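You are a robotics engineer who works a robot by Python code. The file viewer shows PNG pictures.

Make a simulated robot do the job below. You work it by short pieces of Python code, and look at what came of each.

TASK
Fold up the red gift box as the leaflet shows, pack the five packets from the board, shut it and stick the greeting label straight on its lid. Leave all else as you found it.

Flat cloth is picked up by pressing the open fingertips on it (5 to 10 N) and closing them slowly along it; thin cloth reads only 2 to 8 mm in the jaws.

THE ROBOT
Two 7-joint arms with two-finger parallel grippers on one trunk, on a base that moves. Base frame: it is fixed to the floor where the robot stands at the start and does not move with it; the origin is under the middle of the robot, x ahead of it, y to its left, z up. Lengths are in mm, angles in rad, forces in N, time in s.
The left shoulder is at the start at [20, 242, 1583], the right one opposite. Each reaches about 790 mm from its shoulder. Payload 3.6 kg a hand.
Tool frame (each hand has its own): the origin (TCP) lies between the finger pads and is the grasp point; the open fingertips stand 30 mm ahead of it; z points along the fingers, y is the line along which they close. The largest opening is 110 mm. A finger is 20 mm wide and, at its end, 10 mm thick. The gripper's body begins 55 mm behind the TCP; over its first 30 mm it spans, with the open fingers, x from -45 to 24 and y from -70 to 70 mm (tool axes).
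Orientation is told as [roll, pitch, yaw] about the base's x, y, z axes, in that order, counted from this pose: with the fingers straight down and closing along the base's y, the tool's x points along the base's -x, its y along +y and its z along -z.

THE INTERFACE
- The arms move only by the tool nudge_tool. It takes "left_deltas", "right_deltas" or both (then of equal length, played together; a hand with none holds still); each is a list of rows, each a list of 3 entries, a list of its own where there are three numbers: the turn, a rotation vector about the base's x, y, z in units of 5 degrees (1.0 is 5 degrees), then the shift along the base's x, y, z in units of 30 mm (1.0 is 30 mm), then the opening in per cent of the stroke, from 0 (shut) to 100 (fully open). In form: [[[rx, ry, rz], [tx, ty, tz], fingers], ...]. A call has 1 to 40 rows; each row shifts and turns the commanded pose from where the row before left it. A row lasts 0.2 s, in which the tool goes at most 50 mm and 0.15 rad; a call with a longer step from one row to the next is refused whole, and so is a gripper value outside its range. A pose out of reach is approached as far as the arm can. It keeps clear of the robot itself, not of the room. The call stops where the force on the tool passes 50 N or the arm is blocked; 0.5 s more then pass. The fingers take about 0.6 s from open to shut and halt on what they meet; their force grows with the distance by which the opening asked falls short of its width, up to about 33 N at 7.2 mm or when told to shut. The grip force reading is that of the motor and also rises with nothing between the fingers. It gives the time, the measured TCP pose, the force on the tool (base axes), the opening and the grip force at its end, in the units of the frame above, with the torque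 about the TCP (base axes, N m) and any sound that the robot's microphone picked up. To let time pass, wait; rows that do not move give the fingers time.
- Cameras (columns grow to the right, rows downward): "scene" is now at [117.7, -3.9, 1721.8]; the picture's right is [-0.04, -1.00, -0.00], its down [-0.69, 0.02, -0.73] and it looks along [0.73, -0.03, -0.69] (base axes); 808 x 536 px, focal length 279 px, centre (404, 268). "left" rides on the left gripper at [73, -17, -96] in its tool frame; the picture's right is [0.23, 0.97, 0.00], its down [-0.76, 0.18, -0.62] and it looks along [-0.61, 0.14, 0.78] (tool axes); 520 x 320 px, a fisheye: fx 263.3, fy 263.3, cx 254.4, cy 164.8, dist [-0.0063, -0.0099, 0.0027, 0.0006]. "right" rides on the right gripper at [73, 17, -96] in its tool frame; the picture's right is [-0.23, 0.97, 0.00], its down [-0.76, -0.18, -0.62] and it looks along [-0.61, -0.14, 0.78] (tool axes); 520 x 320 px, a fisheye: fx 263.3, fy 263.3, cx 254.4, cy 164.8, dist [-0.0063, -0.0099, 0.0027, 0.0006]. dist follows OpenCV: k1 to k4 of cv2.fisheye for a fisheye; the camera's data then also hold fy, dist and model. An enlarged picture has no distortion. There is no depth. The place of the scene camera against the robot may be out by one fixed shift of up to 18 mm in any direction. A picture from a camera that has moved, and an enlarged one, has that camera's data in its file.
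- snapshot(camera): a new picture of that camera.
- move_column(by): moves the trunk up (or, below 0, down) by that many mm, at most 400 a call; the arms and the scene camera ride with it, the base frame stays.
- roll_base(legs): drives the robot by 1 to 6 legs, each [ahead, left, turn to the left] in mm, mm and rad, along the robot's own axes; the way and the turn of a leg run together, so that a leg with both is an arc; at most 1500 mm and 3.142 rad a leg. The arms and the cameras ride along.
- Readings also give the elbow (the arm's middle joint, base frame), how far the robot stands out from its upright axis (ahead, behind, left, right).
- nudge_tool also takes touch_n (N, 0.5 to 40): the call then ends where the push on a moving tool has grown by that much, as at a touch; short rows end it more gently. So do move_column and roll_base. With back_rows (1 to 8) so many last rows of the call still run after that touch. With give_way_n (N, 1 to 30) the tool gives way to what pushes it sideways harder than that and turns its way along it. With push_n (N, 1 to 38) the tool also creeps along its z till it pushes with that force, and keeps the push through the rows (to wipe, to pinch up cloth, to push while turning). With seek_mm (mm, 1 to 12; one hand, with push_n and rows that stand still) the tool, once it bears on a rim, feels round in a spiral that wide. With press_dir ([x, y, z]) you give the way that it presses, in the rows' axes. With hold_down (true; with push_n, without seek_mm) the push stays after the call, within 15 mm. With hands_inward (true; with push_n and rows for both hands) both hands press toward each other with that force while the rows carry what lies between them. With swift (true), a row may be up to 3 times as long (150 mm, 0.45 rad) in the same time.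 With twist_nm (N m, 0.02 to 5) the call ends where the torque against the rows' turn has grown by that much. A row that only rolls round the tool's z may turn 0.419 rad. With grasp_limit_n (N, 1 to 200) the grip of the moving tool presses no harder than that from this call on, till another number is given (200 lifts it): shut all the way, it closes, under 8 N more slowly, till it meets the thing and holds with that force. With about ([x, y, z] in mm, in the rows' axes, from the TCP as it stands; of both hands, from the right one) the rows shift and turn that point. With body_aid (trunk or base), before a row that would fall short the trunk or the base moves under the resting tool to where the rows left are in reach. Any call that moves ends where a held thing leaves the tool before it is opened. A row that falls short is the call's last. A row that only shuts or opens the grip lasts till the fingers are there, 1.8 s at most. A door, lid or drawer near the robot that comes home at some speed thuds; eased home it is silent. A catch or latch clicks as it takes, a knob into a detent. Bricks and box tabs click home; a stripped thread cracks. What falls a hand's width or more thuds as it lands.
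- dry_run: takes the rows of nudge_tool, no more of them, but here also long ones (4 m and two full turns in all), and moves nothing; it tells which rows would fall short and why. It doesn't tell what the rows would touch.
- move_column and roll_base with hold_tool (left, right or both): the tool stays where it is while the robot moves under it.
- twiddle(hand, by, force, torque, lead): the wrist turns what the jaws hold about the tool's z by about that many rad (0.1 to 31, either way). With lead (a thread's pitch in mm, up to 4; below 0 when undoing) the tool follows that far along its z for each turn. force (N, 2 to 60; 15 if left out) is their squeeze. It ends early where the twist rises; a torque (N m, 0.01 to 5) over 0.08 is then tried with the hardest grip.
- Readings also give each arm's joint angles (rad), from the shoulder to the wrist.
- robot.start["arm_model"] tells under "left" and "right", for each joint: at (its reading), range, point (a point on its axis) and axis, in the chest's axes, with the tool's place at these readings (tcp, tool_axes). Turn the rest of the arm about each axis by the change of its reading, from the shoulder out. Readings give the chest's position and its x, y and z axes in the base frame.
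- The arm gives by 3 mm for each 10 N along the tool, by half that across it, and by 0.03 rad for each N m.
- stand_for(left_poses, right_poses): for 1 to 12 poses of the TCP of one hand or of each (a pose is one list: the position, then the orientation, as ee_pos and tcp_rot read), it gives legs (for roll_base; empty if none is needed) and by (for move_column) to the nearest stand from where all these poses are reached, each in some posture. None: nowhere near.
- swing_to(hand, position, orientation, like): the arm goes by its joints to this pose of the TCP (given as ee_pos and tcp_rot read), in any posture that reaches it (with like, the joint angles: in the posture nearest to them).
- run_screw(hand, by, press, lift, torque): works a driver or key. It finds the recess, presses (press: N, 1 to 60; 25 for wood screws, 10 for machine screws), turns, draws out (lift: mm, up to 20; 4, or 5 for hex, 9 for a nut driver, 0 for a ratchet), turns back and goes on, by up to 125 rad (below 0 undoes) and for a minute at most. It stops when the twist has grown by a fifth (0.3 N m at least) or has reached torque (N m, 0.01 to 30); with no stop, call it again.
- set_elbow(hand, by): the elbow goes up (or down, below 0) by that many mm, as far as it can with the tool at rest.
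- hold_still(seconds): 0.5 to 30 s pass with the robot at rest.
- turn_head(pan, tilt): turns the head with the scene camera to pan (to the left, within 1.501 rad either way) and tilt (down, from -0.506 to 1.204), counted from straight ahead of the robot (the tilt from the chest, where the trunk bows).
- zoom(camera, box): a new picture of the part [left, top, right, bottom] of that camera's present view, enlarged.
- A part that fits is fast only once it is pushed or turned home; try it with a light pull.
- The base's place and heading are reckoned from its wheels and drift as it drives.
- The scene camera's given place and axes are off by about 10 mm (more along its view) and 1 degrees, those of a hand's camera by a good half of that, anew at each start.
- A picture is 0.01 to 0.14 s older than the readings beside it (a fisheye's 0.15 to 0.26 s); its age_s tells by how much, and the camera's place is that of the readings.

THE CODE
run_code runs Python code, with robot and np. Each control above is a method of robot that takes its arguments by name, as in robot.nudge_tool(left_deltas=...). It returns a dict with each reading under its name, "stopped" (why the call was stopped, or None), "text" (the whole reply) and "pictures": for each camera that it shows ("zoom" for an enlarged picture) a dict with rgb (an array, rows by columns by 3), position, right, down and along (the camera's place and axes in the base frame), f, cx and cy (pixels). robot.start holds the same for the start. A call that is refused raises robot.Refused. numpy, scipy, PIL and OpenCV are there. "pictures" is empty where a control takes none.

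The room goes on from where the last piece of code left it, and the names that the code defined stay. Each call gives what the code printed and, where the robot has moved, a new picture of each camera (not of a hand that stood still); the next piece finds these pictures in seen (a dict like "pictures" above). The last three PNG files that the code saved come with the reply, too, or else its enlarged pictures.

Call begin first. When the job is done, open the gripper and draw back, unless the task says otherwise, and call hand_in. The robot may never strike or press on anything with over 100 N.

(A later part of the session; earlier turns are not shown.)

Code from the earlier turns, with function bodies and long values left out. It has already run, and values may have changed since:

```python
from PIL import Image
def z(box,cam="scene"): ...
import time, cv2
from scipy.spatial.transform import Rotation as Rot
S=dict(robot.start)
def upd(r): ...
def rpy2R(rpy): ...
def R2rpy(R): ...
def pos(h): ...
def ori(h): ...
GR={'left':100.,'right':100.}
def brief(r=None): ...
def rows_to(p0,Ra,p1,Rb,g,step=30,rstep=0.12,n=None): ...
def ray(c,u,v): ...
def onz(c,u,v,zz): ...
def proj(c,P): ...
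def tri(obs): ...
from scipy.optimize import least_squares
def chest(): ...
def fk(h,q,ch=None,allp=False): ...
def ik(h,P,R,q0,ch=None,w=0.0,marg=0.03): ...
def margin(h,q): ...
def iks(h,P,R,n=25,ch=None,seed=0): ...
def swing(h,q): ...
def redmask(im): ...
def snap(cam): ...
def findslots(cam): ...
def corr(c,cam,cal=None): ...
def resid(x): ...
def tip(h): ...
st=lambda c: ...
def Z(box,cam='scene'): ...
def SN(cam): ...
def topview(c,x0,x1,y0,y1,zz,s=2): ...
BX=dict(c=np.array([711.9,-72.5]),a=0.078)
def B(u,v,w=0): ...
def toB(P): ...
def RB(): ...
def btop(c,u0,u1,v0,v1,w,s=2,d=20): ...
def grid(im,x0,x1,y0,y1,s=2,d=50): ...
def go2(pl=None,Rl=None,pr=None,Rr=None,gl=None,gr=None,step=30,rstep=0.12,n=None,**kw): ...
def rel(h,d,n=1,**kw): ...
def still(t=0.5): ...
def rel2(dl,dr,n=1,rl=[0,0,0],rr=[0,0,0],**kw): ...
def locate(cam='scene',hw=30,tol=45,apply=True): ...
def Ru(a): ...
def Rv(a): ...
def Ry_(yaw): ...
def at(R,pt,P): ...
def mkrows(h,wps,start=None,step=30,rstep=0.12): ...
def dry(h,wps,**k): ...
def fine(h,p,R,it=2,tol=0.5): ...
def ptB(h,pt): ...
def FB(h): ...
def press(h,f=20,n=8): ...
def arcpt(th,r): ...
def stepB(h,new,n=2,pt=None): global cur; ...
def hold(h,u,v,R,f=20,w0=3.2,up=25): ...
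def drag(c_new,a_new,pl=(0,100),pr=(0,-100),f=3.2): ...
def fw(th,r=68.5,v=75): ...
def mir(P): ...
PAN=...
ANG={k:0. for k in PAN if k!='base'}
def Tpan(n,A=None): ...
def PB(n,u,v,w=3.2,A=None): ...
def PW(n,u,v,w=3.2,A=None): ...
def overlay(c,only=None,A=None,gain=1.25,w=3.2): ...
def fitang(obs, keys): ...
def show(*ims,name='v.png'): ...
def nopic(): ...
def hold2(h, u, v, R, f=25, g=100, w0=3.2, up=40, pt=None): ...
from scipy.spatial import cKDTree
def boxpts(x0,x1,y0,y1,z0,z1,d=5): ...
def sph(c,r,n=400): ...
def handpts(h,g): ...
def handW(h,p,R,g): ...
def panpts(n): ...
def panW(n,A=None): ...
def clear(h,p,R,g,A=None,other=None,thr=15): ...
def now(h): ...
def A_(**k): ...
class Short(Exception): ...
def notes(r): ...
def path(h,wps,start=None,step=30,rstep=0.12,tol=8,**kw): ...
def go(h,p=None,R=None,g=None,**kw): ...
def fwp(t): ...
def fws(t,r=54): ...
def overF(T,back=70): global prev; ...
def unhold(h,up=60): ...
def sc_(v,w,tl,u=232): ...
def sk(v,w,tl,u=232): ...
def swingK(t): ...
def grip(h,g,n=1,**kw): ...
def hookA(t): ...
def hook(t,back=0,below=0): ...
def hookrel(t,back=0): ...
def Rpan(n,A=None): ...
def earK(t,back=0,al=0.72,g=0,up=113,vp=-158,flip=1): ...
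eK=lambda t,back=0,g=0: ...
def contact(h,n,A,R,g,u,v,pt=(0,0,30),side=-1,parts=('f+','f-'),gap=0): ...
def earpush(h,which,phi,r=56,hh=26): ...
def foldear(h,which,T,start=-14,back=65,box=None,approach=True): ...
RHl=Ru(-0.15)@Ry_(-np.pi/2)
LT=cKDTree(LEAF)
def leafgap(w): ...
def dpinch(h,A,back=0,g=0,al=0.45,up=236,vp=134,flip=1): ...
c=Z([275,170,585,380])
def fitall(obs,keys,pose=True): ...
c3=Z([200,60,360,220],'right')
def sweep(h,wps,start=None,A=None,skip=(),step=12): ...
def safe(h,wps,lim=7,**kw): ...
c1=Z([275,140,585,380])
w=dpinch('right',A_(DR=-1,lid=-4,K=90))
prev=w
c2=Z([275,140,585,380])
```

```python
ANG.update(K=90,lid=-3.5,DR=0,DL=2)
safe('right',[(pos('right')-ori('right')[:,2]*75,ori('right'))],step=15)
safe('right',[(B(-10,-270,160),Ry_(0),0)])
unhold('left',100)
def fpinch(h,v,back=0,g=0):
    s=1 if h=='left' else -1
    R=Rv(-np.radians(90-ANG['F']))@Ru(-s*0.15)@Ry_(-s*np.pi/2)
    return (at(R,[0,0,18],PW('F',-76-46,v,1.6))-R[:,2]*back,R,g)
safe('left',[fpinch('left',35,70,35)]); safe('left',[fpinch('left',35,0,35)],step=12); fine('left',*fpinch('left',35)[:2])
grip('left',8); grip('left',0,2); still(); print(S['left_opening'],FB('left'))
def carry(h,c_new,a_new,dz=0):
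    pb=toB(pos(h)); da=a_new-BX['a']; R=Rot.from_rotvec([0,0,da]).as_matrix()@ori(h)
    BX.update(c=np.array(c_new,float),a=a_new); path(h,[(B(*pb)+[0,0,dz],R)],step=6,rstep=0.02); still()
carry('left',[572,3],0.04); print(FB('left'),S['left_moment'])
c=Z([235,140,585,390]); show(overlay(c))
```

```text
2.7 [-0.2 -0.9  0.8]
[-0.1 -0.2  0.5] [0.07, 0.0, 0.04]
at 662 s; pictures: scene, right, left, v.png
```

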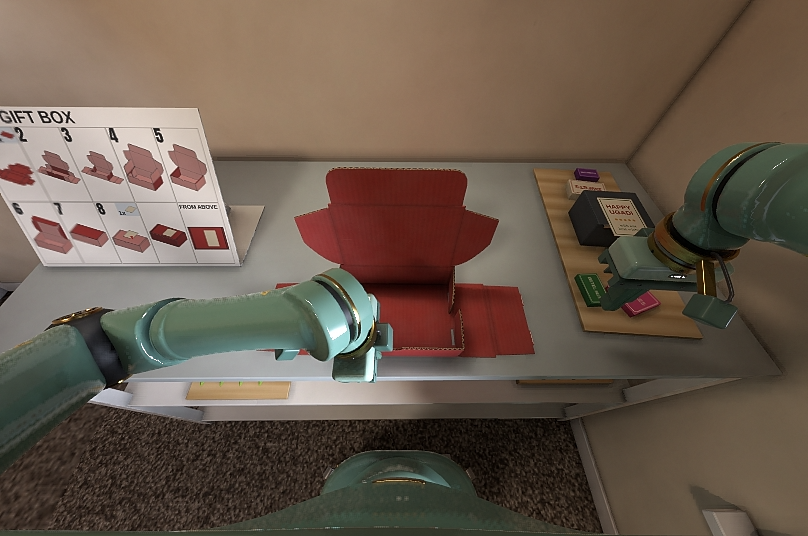

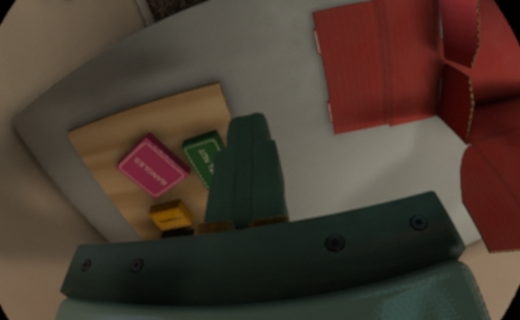

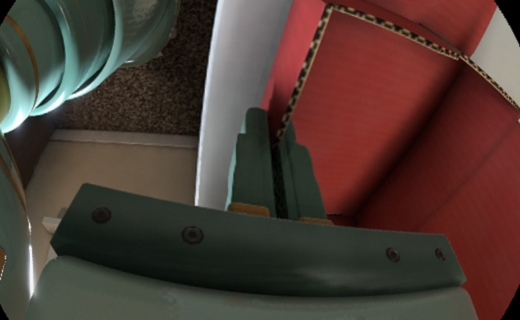

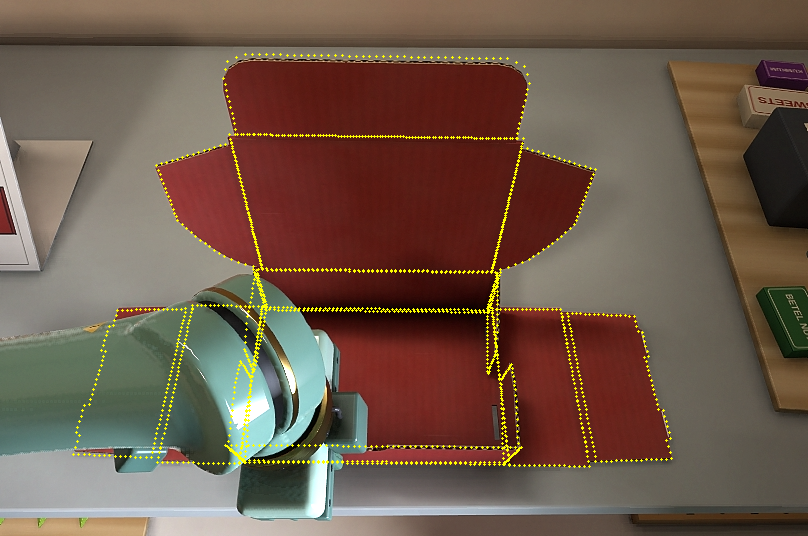

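```python
def sideR(h,lam): 
    s=1 if h=='left' else -1
    return Ru(-s*lam)@Ry_(0)
def rollpose(w,a,vax):
    Q=Ru(a); o=B(0,vax,0); return (o+Q@(w[0]-o),Q@w[1],w[2])
US=-12
R45=sideR('right',0.78)
p_out=at(R45,[0,0,30],B(US,-280,11)); p_in=at(R45,[0,0,30],B(US,-236,11))
print(clear('right',p_out,R45,0,thr=25), [ (k,v[:,1].min().round(),v[:,0].max().round()) for k,v in handW('right',p_out,R45,0).items()])
dry('right',[(p_out+[0,0,60],R45),(p_out,R45),(p_in,R45)])
w0=now('left')
path('left',[rollpose(w0,-0.07,113.5),rollpose(w0,-0.14,113.5)],step=4,rstep=0.025); still(); print(FB('left'),S['left_moment'])
c=Z([400,240,600,380]); 
Q=Ru(-0.14); o=B(0,113.5,0); im=c['rgb'].copy()
for uv in[(-70.3,-253.3),(71,-253.3)]:
    p=proj(c,o+Q@(PW('IR',*uv)-o)); cv2.circle(im,(int(p[0]),int(p[1])),4,(255,255,0),1)
show(im)
```

```text
f+/IR:22 f+/table:11 f-/IR:24 f-/table:4 body/table:22 [('f+', np.float64(-337.0), np.float64(584.0)), ('f-', np.float64(-349.0), np.float64(584.0)), ('body', np.float64(-433.0), np.float64(622.0)), ('cam', np.float64(-396.0), np.float64(552.0)), ('wrist', np.float64(-492.0), np.float64(637.0))]
every row is in reach
[-0.3 -0.7  0.7] [0.19, -0.04, -0.04]
at 665 s; pictures: scene, left, v.png
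```

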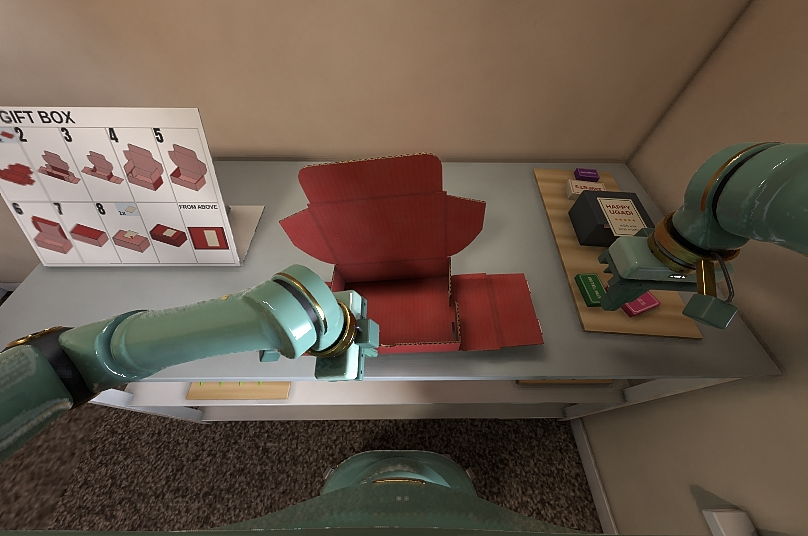

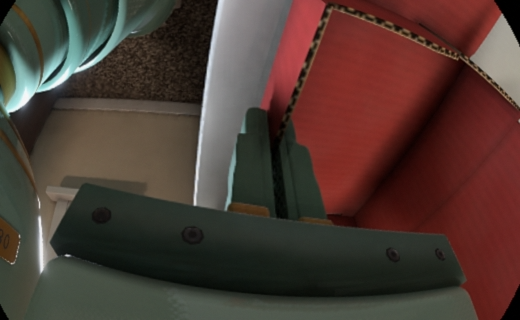

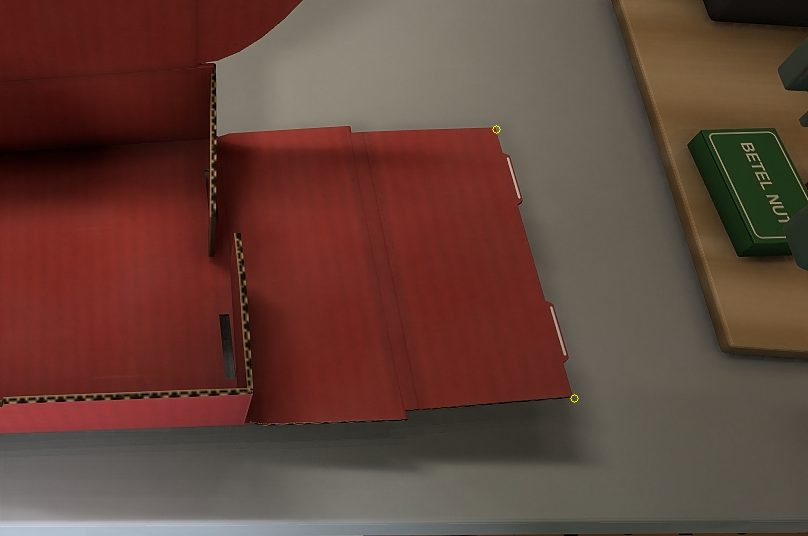

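```python
US=-20
p_out=at(R45,[0,0,30],B(US,-274,32)); p_in=at(R45,[0,0,30],B(US,-240,13))
path('right',[(p_out+[0,0,70],R45,0)]); path('right',[(p_out,R45,0),(at(R45,[0,0,30],B(US,-262,22)),R45,0),(p_in,R45,0)],step=8); still(); print(FB('right'))
path('left',[rollpose(w0,-0.07,113.5),w0],step=4,rstep=0.025); still(); print(FB('left'),S['left_moment'])
r=upd(robot.nudge_tool(left_deltas=[[[0,0,0],[0,0,0],0.]]*6,push_n=7,hold_down=True,press_dir=[0,0,-1])); print(FB('left'),S['left_moment'])
def sideA(h,th,e=7):
    n='L' if h=='left' else 'R'; return A_(**{'S'+n:th,'P'+n:e,'I'+n:e})
def sidepush(h,th,e=7,r=232):
    s=1 if h=='left' else -1; n='L' if s>0 else 'R'; A=sideA(h,th,e)
    R=sideR(h,np.interp(th,[20,45,90],[0.8,0.8,0.4]))
    return contact(h,'I'+n,A,R,0,US,s*r),A
for th in(8,15,25,35,50,70,90):
    w,A=sidepush('right',th); print(th,toB(at(w[1],[0,0,-30],w[0])).round(),clear('right',*w,A=A,other=now('left'),thr=15))
c=Z([400,240,600,380]); show(overlay(c,['SR','PR','IR'],A=sideA('right',9,4)))
```

```text
[ 0.4  0.3 -0.4]
[-0.6  1.6  0.8] [0.17, -0.03, 0.07]
[-1.   0.6  7.1] [0.25, 0.05, 0.02]
8 [ -20. -239.    3.] f+/IR:0 f+/table:3 f-/table:-4 body/table:12
15 [ -20. -236.   21.] f+/IR:0 f-/table:14
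25 [ -20. -227.   46.] f+/IR:0
35 [ -20. -215.   68.] f+/IR:0 f-/IR:14
50 [ -20. -190.   94.] f+/IR:0 f-/IR:10
70 [ -20. -153.  114.] f+/IR:0 f-/IR:9
90 [ -20. -111.  121.] f+/IR:0 f-/IR:8
at 674 s; pictures: scene, right, left, v.png
```

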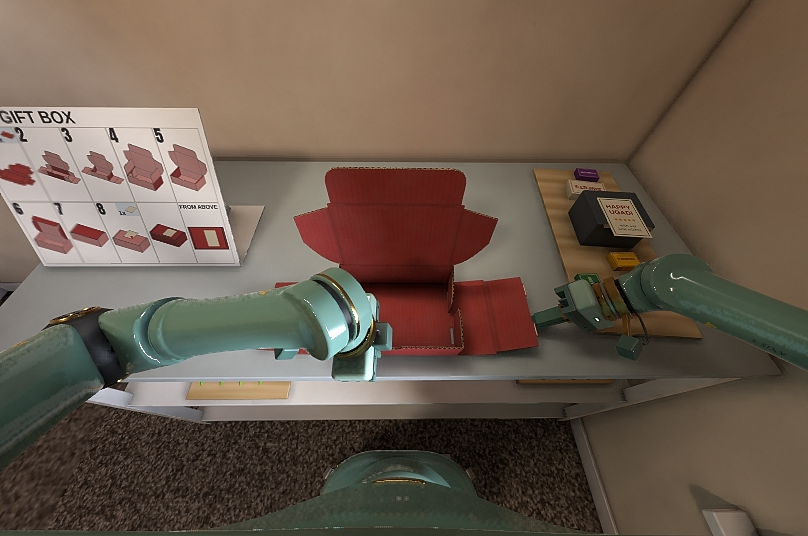

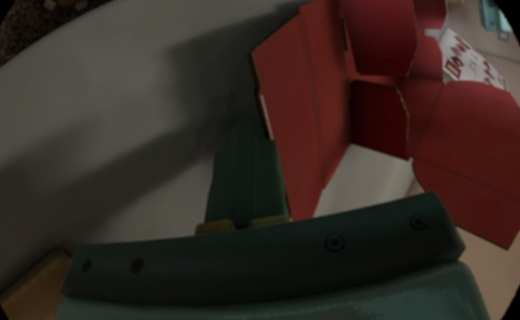

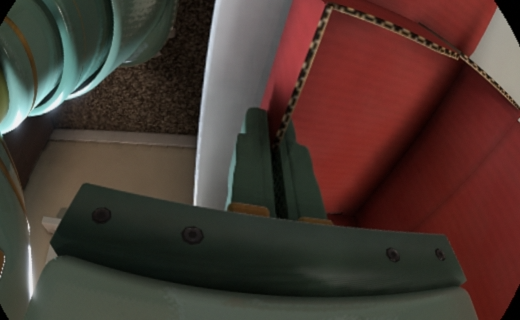

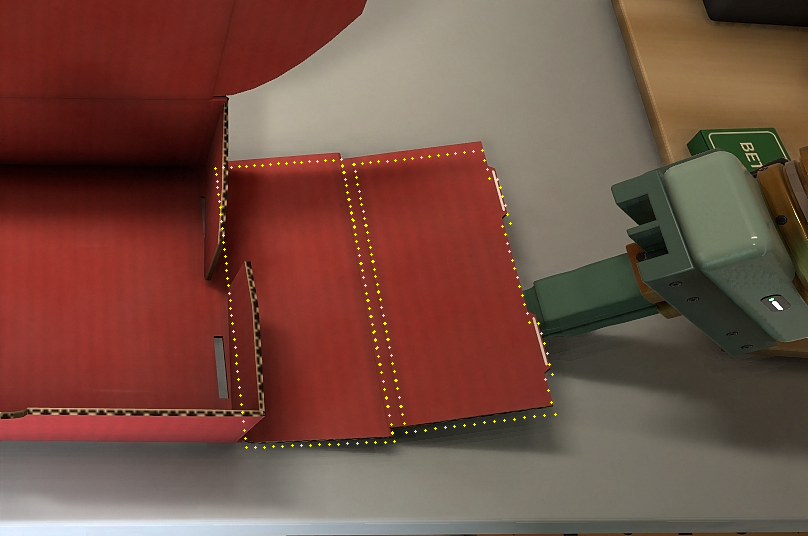

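```python
prev=now('right')
ws=[sidepush('right',t)[0] for t in(18,25,32,40,48,55)]; path('right',ws,start=prev,step=7); prev=ws[-1]; still(); print(FB('right'),FB('left'),S['left_moment'])
c1=Z([400,200,600,380])
ws=[sidepush('right',t,0)[0] for t in(52,42,32,22)]; path('right',ws,start=prev,step=8); prev=ws[-1]; still()
c2=Z([400,200,600,380])
show(overlay(c1,['SR','PR','IR'],A=sideA('right',55)),overlay(c2,['SR','PR','IR'],A=sideA('right',28,1)))
```

```text
[ 0.3 -1.   0.1] [-0.7  0.   5.9] [0.15, -0.02, 0.04]
at 683 s; pictures: scene, right, v.png
```

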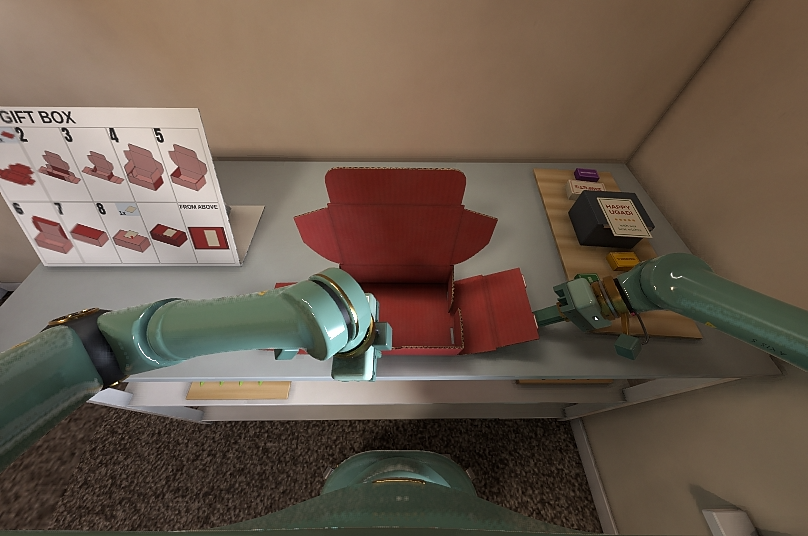

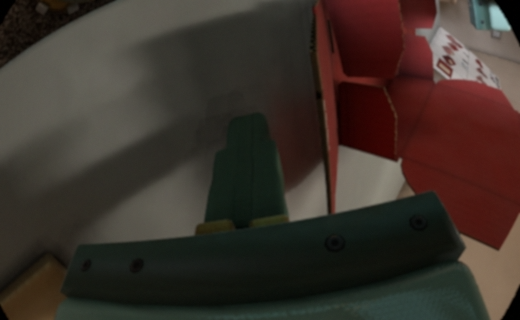

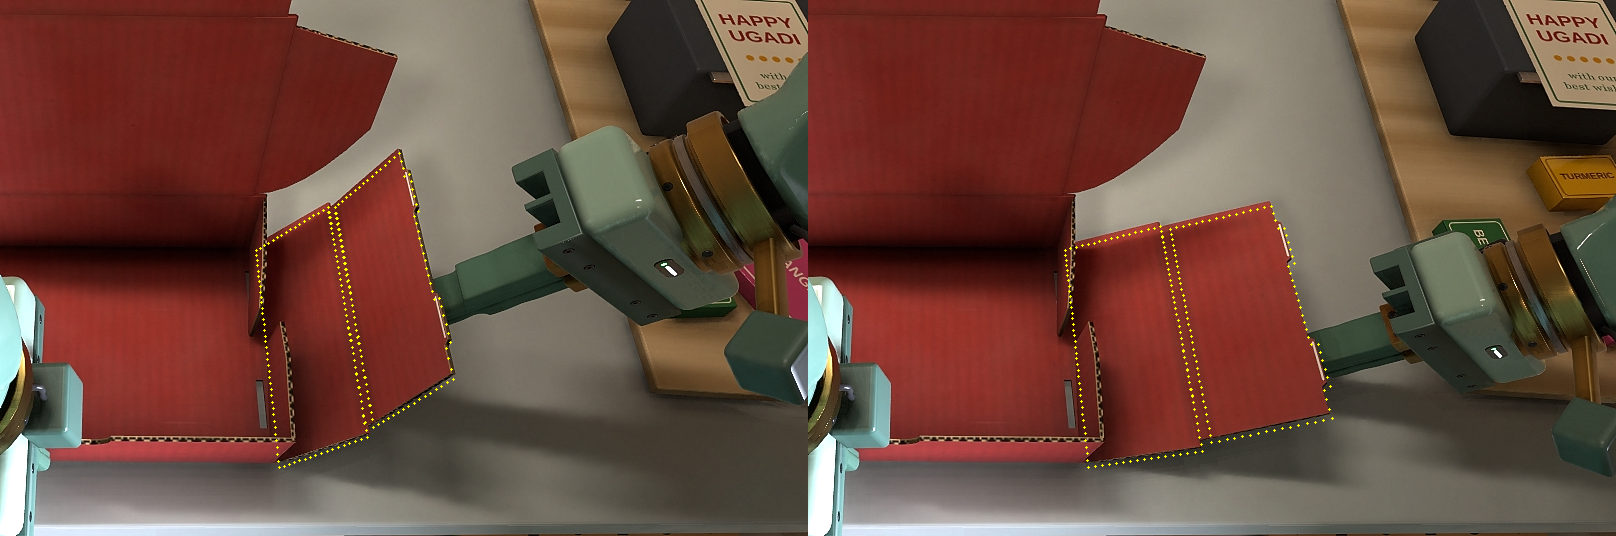

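```python
ANG.update(SR=28,PR=1,IR=1)
grip('left',35,2)
go('left',pos('left')-ori('left')[:,2]*75,step=15,tol=15)
pHl=at(RHl,[10,0,30],B(-10,58,3.2))
safe('left',[(pHl+[0,0,90],RHl,66)])
c=Z([235,140,585,390]); show(overlay(c))
```

```text
at 687 s; pictures: scene, left, v.png
```

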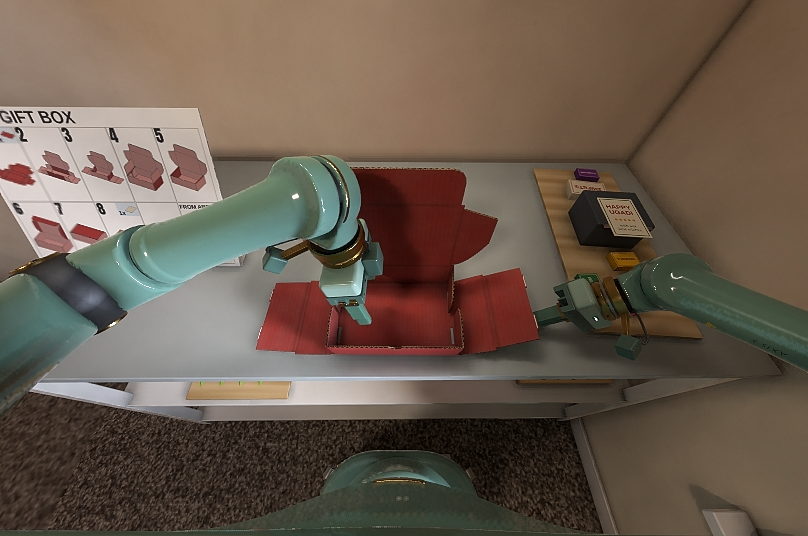

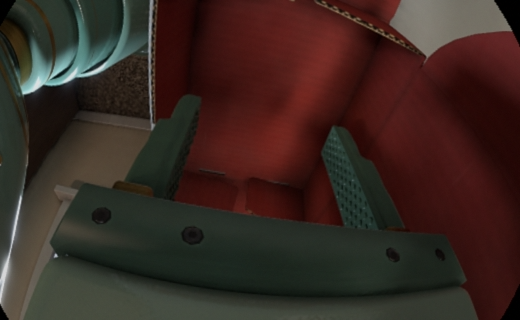

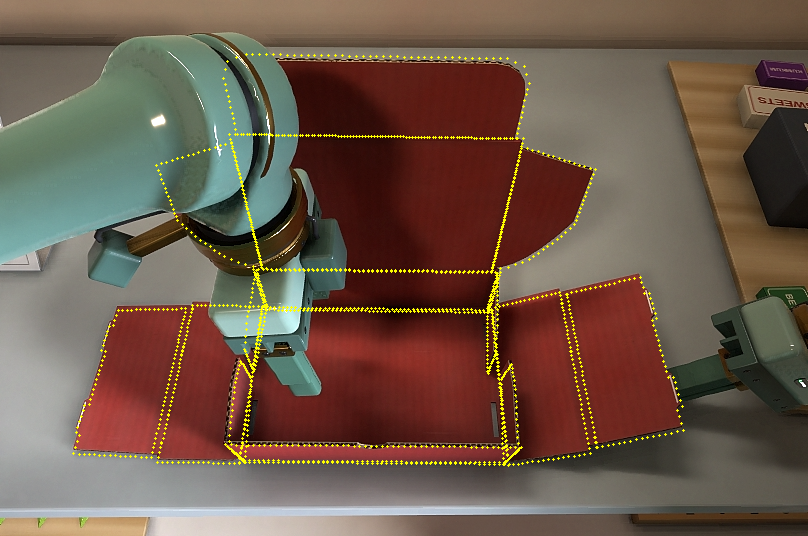

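```python
hold2('left',-10,58,RHl,f=26,g=66,up=50)
c=Z([235,200,585,390])
def rollA(h,f,th=90,sh=0.5):
    n='L' if h=='left' else 'R'; return A_(**{'S'+n:th,'P'+n:f*sh,'I'+n:f*(1-sh)})
def rollover(h,f,r=236,us=None,extra=0):
    s=1 if h=='left' else -1; n='L' if s>0 else 'R'; A=rollA(h,f); us=US if us is None else us
    lam=np.interp(f,[14,60,100,150],[0.4,0.35,0.25,0.0]); R=sideR(h,lam); fi='f-' if s>0 else 'f+'
    if f<=90:
        g=float(np.interp(f,[14,55,90],[0,52,52])); o=-s*g*0.55
        pt=(0,o-s*np.interp(f,[14,70,90],[10,8,0]),30)
        return contact(h,'I'+n,A,R,g,us,s*r,pt=pt,parts=(fi,)),A
    P=PB('I'+n,us,s*r,0,A); gm=(115.3-extra-abs(P[1]))/np.cos(lam); g=gm/1.1
    return (at(R,[0,-s*gm/2,30],B(*P)),R,float(g)),A
for f in(14,30,50,70,90,92,105,120,135,150,165,180):
    w,A=rollover('right',f); print(f,toB(w[0]).round(),round(w[2],1),clear('right',*w,A=A,other=now('left'),thr=8))
dry('right',[sidepush('right',t)[0] for t in(40,70,90)]+[rollover('right',f)[0] for f in(50,90,120,150,180)])
show(overlay(c))
```

```text
STOP stopped in row 5 (left hand): the force on the tool changed by as much as was asked; the c
hold [-9.2 59.2  2.7] [-0.   3.8 26.8] [0.22 0.12 0.02] None
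14 [ -20. -124.  147.] 0.0 f+/IR:0 f-/IR:8
30 [ -20. -120.  139.] 20.3 f+/IR:0
50 [ -20. -118.  124.] 45.7 f+/IR:0
70 [ -20. -110.  110.] 52.0 f+/IR:0
90 [-20. -97.  97.] 52.0 f+/IR:0 f-/eFR:1 f-/SR:1 f-/PR:4
92 [-20. -96.  95.] 51.3 f+/IR:0 f-/eFR:0 f-/SR:1 f-/PR:3
105 [-20. -95.  86.] 50.0 f+/IR:0 f-/eFR:0 f-/SR:1 f-/PR:5
120 [-20. -95.  76.] 45.6 f+/IR:0 f-/eFR:0 f-/SR:0 f-/PR:4 body/OTHER:57
135 [-20. -96.  67.] 38.9 f+/IR:0 f-/eFR:0 f-/SR:0 f-/PR:3 body/OTHER:52
150 [-20. -99.  60.] 30.2 f+/IR:0 f-/eFR:-0 f-/SR:0 f-/PR:0 f-/IR:6 body/OTHER:49
165 [ -20. -104.   54.] 19.9 f+/IR:-0 f-/eFR:0 f-/SR:0 f-/PR:0 f-/IR:6 body/OTHER:53
180 [ -20. -111.   52.] 8.6 f+/eFR:5 f+/SR:6 f+/PR:0 f+/IR:0 f-/eFR:-0 f-/SR:0 f-/PR:0 f-/IR:6 body/OTHER:59
every row is in reach
at 692 s; pictures: scene, left, v.png
```

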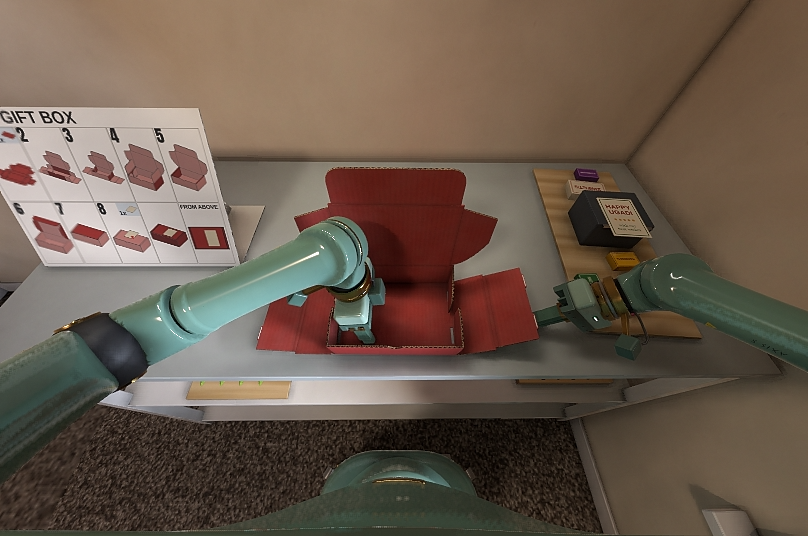

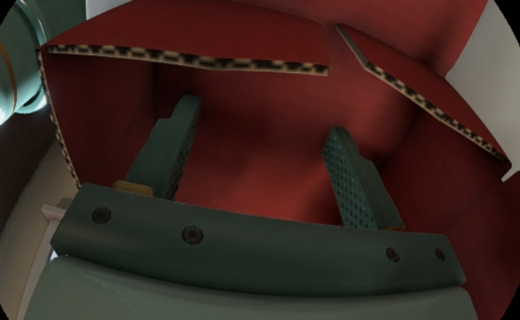

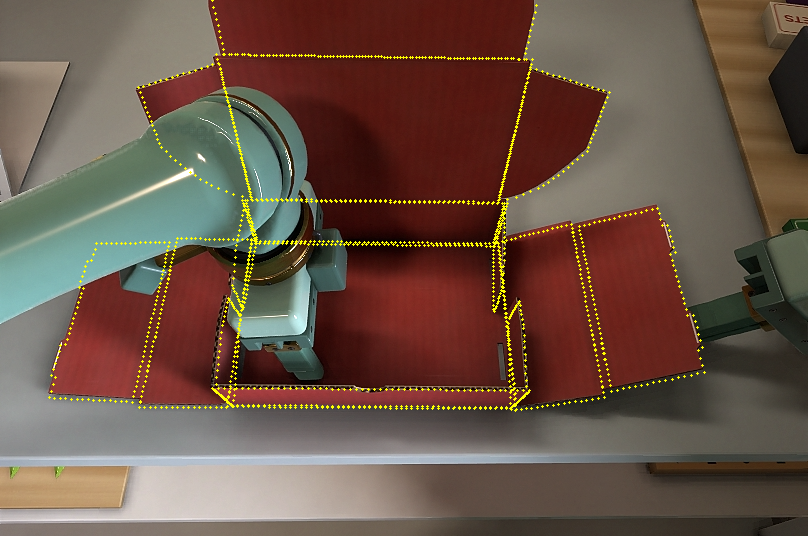

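```python
BX['c']=BX['c']+[1.0,1.0]
prev=now('right')
ws=[sidepush('right',t,e)[0] for t,e in((28,2),(36,4),(46,6),(56,7),(64,7),(72,7),(80,7),(88,7))]; path('right',ws,start=prev,step=7); prev=ws[-1]; still(); print(FB('right'),FB('left'))
c1=Z([390,190,570,380]); c2=Z([200,20,460,220],'right')
A=sideA('right',88)
show(overlay(c1,['SR','PR','IR','DR'],A=A),overlay(c2,['SR','PR','IR','DR'],A=A,gain=1.7))
```

```text
[ 0.7 -1.9 -1. ] [-0.8  3.  25.2]
at 699 s; pictures: scene, right, v.png
```

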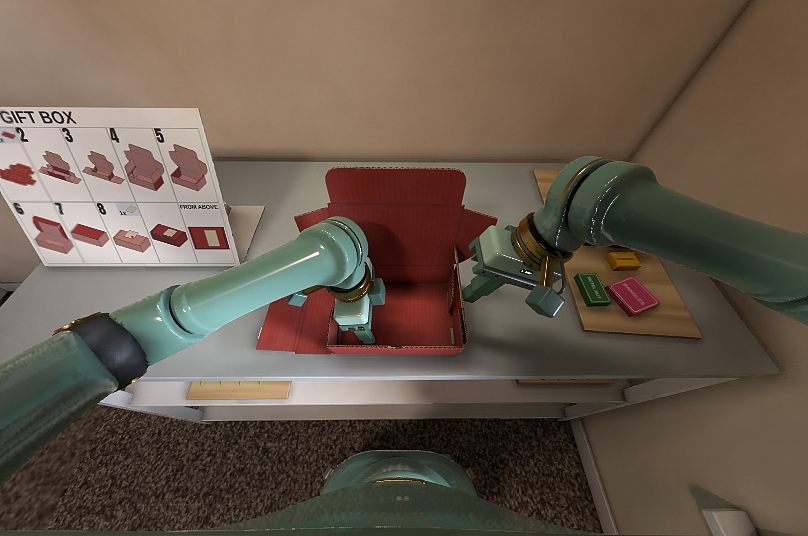

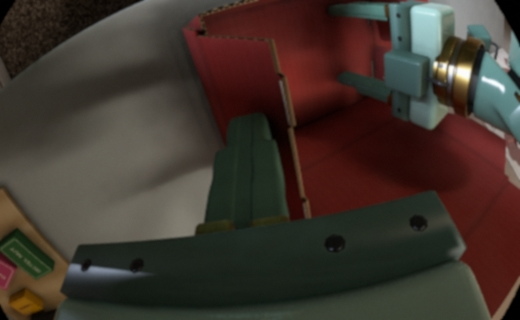

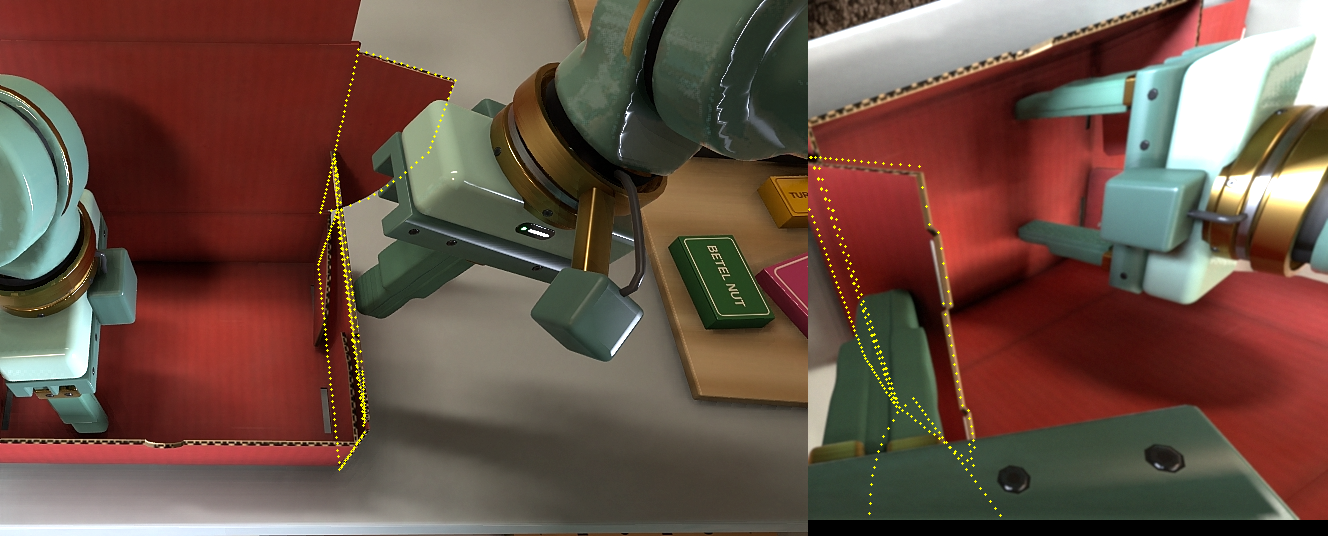

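```python
ws=[rollover('right',f)[0] for f in(14,22,30,40,50,60,70,80,90)]; path('right',ws,start=prev,step=5,rstep=0.04); prev=ws[-1]; still(); print((pos('right')-prev[0]).round(1),S['right_opening'],FB('right'),FB('left'))
c1=Z([390,230,530,380]); c2=Z([130,0,400,200],'right'); c3=Z([170,60,350,200],'left')
A=rollA('right',90)
show(overlay(c1,['SR','PR','IR'],A=A),overlay(c2,['SR','PR','IR'],A=A,gain=1.7))
```

```text
[1.  2.  0.5] 57.5 [-0.9 -0.5  1.9] [-0.6  2.4 26.1]
at 703 s; pictures: scene, right, v.png
```

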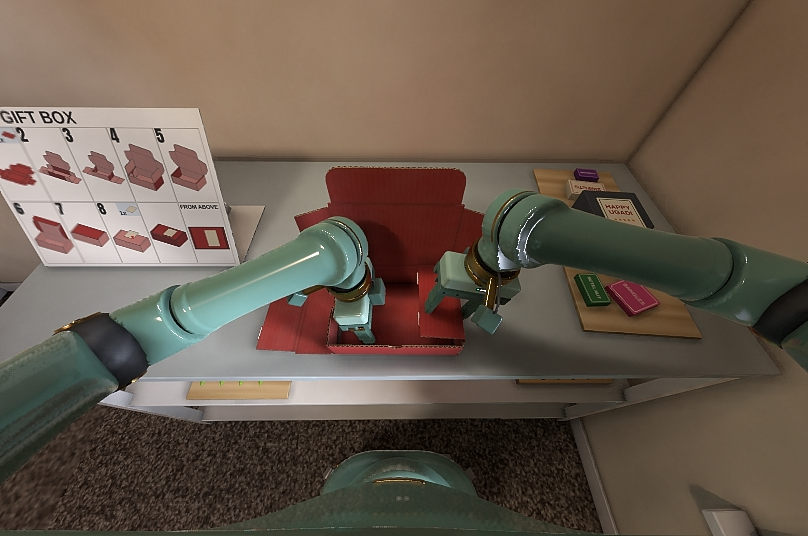

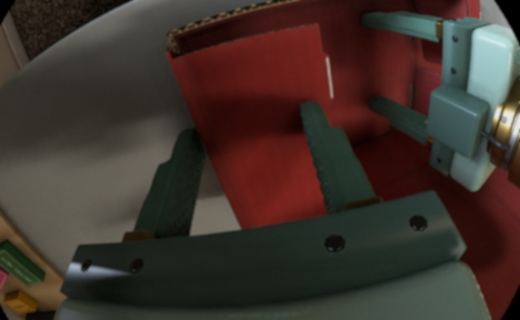

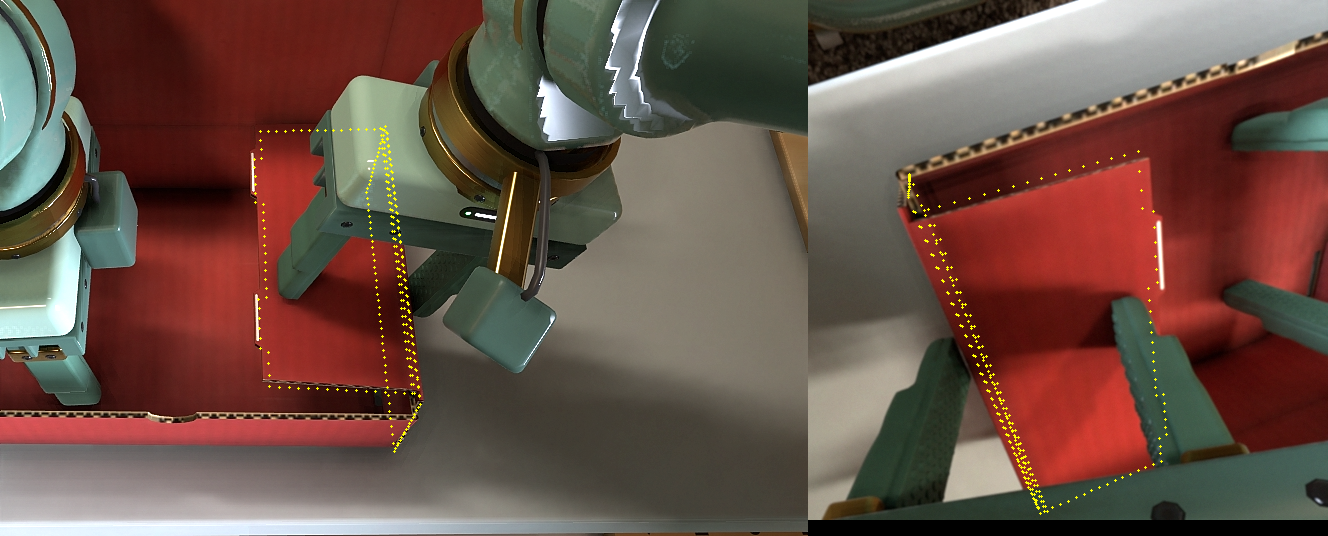

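```python
for fs in([96,102,108,114,120],[126,132,138,144,150]):
    ws=[rollover('right',f)[0] for f in fs]; path('right',ws,start=prev,step=2.5,rstep=0.03); prev=ws[-1]; still()
    print(fs[-1],(pos('right')-prev[0]).round(1),round(prev[2]*1.1,1),S['right_opening'],S['right_grip_force'],FB('right'),FB('left'))
c1=Z([390,230,530,380]); c2=Z([130,0,400,200],'right'); c3=Z([170,60,350,200],'left')
A=rollA('right',150)
show(overlay(c2,['SR','PR','IR'],A=A,gain=1.7),overlay(c3,['IR','base'],A=A,gain=1.5))
```

```text
120 [ 0.7 -0.1 -0.2] 50.2 50.6 1.5 [ 1.1 -2.5  3.5] [ 0.3  2.6 25.7]
STOP stopped in row 10 (right hand): the held thing left the tool; the commanded pose is now the measured one
Traceback (most recent call last):
  File "code101", line 3, in <module>
    ws=[rollover('right',f)[0] for f in fs]; path('right',ws,start=prev,step=2.5,rstep=0.03); prev=ws[-1]; still()
                                             ~~~~^^^^^^^^^^^^^^^^^^^^^^^^^^^^^^^^^^^^^^^^^^^
  File "code49", line 14, in path
    raise Short(r['stopped'])
Short: stopped in row 10 (right hand): the held thing left the tool; the commanded pose is now the measured one
at 708 s; pictures: scene, right
```

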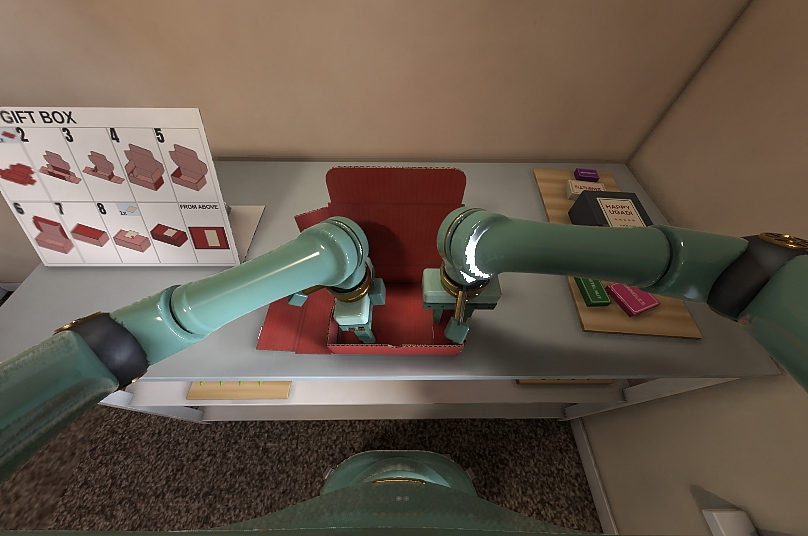

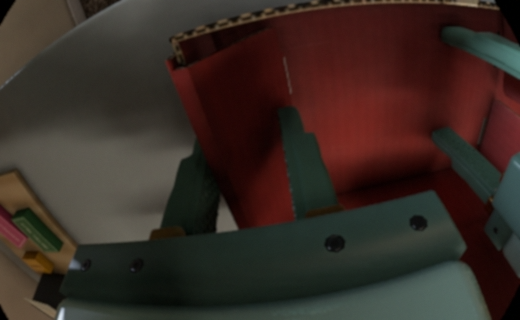

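```python
print(toB(pos('right')).round(1),S['right_tcp_rot'],S['right_opening'],S['right_grip_force'],FB('right'),FB('left'))
c2=Z([130,0,400,200],'right'); c3=Z([150,110,310,220],'left')
A=rollA('right',149)
show(overlay(c2,['SR','PR','IR'],A=A,gain=2),overlay(c3,['IR','base'],A=A,gain=1.8))
```

```text
[-17.2 -97.6  62. ] [0.002, 0.001, 0.043] 36.3 1.8 [ 0.4 -0.2 -0.5] [-0.8  1.9 25.3]
at 708 s; pictures: v.png
```

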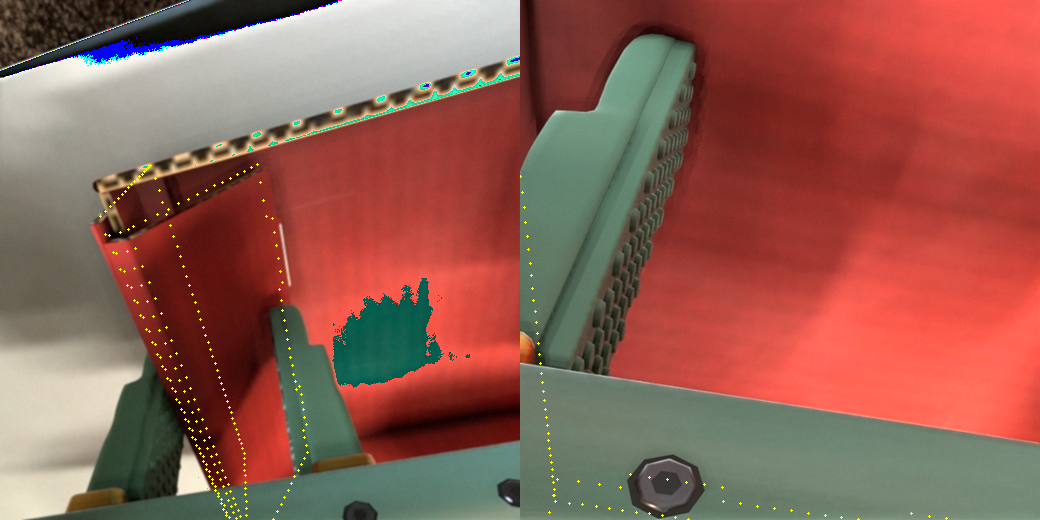

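```python
def soft(h,ws,**kw):
    # one waypoint at a time from the measured pose, tolerating the grip monitor's stop
    for w in ws:
        for k in range(3):
            rows=mkrows(h,[w],None,2.5,0.03)+[[[0,0,0],[0,0,0],float(w[2])]]; GR[h]=w[2]
            r=upd(robot.nudge_tool(**{h+'_deltas':rows},**kw)); notes(r)
            if not r['stopped']: break
            print('  stop:',r['stopped'][:80])
            if 'held thing' not in r['stopped']: raise Short(r['stopped'])
        print((pos(h)-w[0]).round(1),round(w[2]*1.1,1),S[h+'_opening'],S[h+'_grip_force'],FB(h))
soft('right',[rollover('right',f)[0] for f in(154,160,166,172)])
c2=Z([130,0,400,200],'right'); A=rollA('right',172)
show(overlay(c2,['SR','PR','IR'],A=A,gain=1.7))
```

```text
[-0.4  0.2  0.7] 30.3 28.4 1.5 [-1.3  0.5 -0.4]
[ 1.  -2.2  0.8] 25.8 26.0 1.2 [1.3 0.4 0.4]
[ 0.1  0.1 -1. ] 21.1 20.5 2.3 [-1.1 -2.2  2. ]
  stop: stopped in row 3 (left hand): the force on the tool passed its limit at 70 N (th
Traceback (most recent call last):
  File "code103", line 12, in <module>
    soft('right',[rollover('right',f)[0] for f in(154,160,166,172)])
    ~~~~^^^^^^^^^^^^^^^^^^^^^^^^^^^^^^^^^^^^^^^^^^^^^^^^^^^^^^^^^^^^
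  File "code103", line 10, in soft
    if 'held thing' not in r['stopped']: raise Short(r['stopped'])
                                         ^^^^^^^^^^^^^^^^^^^^^^^^^
Short: stopped in row 3 (left hand): the force on the tool passed its limit at 70 N (the readings are from after the stop); the commanded pose is now the measured one
at 714 s; hardest force stop 70 N; pictures: scene, right
```

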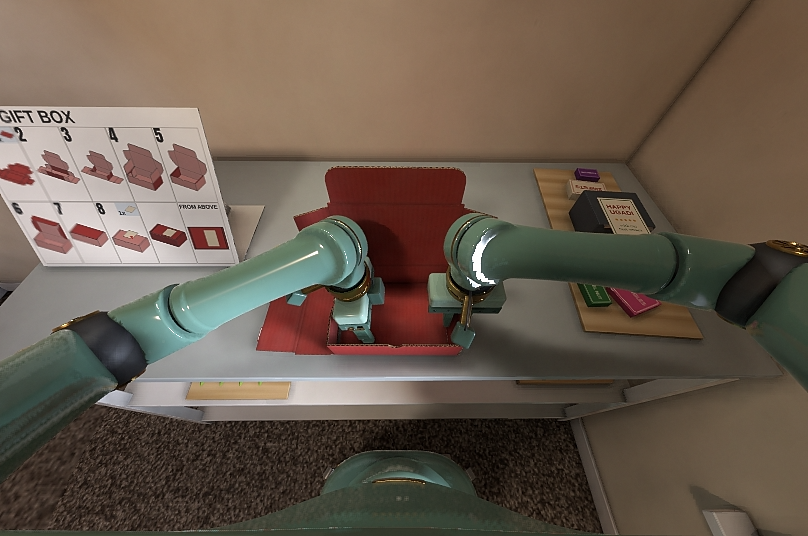

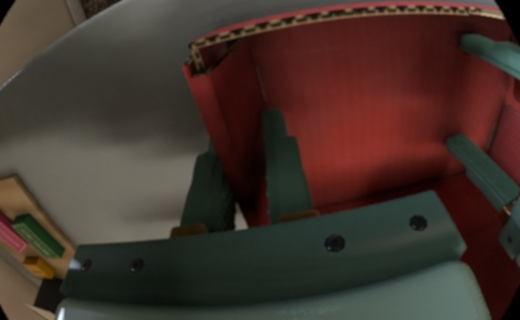

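```python
print(ptB('left',[10,0,30]),FB('left'),S['left_moment'],S['left_opening'],S['chest position'])
print(toB(pos('right')).round(1),S['right_opening'],S['right_grip_force'],FB('right'))
c2=Z([150,10,330,190],'right'); A=rollA('right',170); c3=Z([130,0,400,200],'left'); c1=Z([300,270,520,370])
show(overlay(c2,['SR','PR','IR'],A=A,gain=1.7),overlay(c3,['base'],gain=1.5)); Image.fromarray(overlay(c1,['F','base','SL'])).save('w.png')
```

```text
[-7.8 60.2  3.1] [1.  0.3 0.7] [-0.02, -0.04, 0.02] 72.6 [221.9, -20.9, 1177.6]
[ -19.7 -106.5   53.7] 16.4 1.8 [-0.5  0.4  0.5]
at 714 s; pictures: v.png, w.png
```

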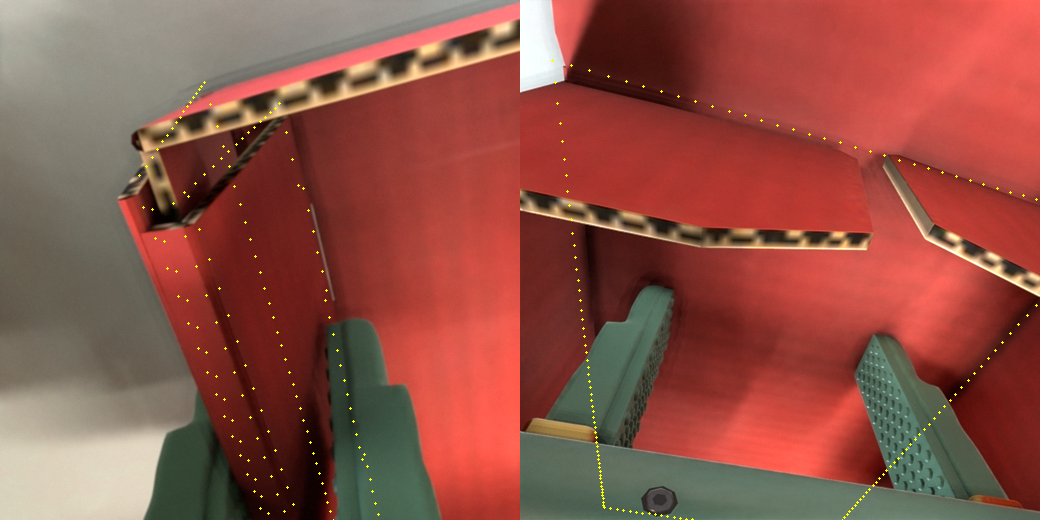

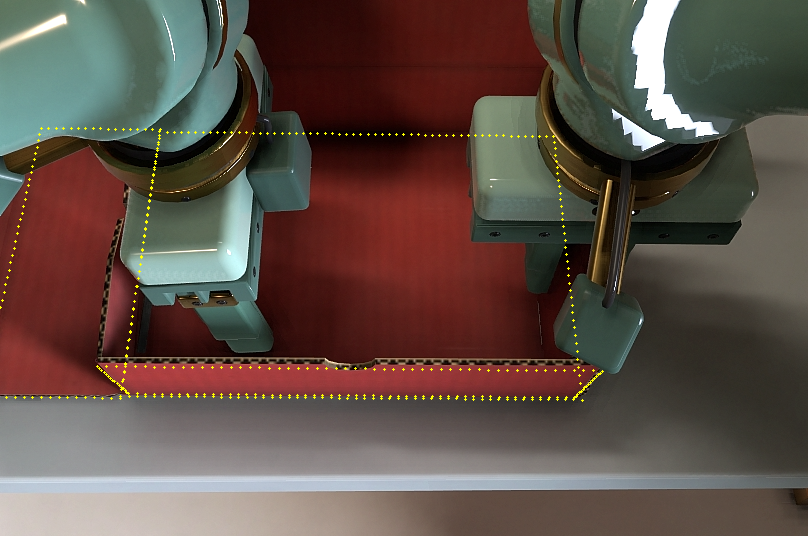

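```python
R=sideR('right',0)
for gm,vc in((12,-109.2),(9,-110.6),(6,-110.6)):
    soft('right',[(B(US,vc,52.5),R,gm/1.1)]); still()
    print(S['right_opening'],S['right_grip_force'])
c2=Z([150,10,330,190],'right'); A=rollA('right',180)
show(overlay(c2,['SR','PR','IR'],A=A,gain=1.7))
```

```text
stop: stopped in row 3 (right hand): the held thing left the tool; the commanded pose 
[-2.   0.4 -1.6] 12.0 12.1 0.0 [-0.6  0.1  0.2]
12.1 0.0
[ 0.3 -0.1  1.8] 9.0 9.1 2.8 [-0.5 -0.1  0. ]
9.1 2.0
[-1.  -0.8 -0.4] 6.0 8.7 19.6 [-0.8  1.   1.9]
8.5 19.4
at 719 s; pictures: scene, right, v.png
```

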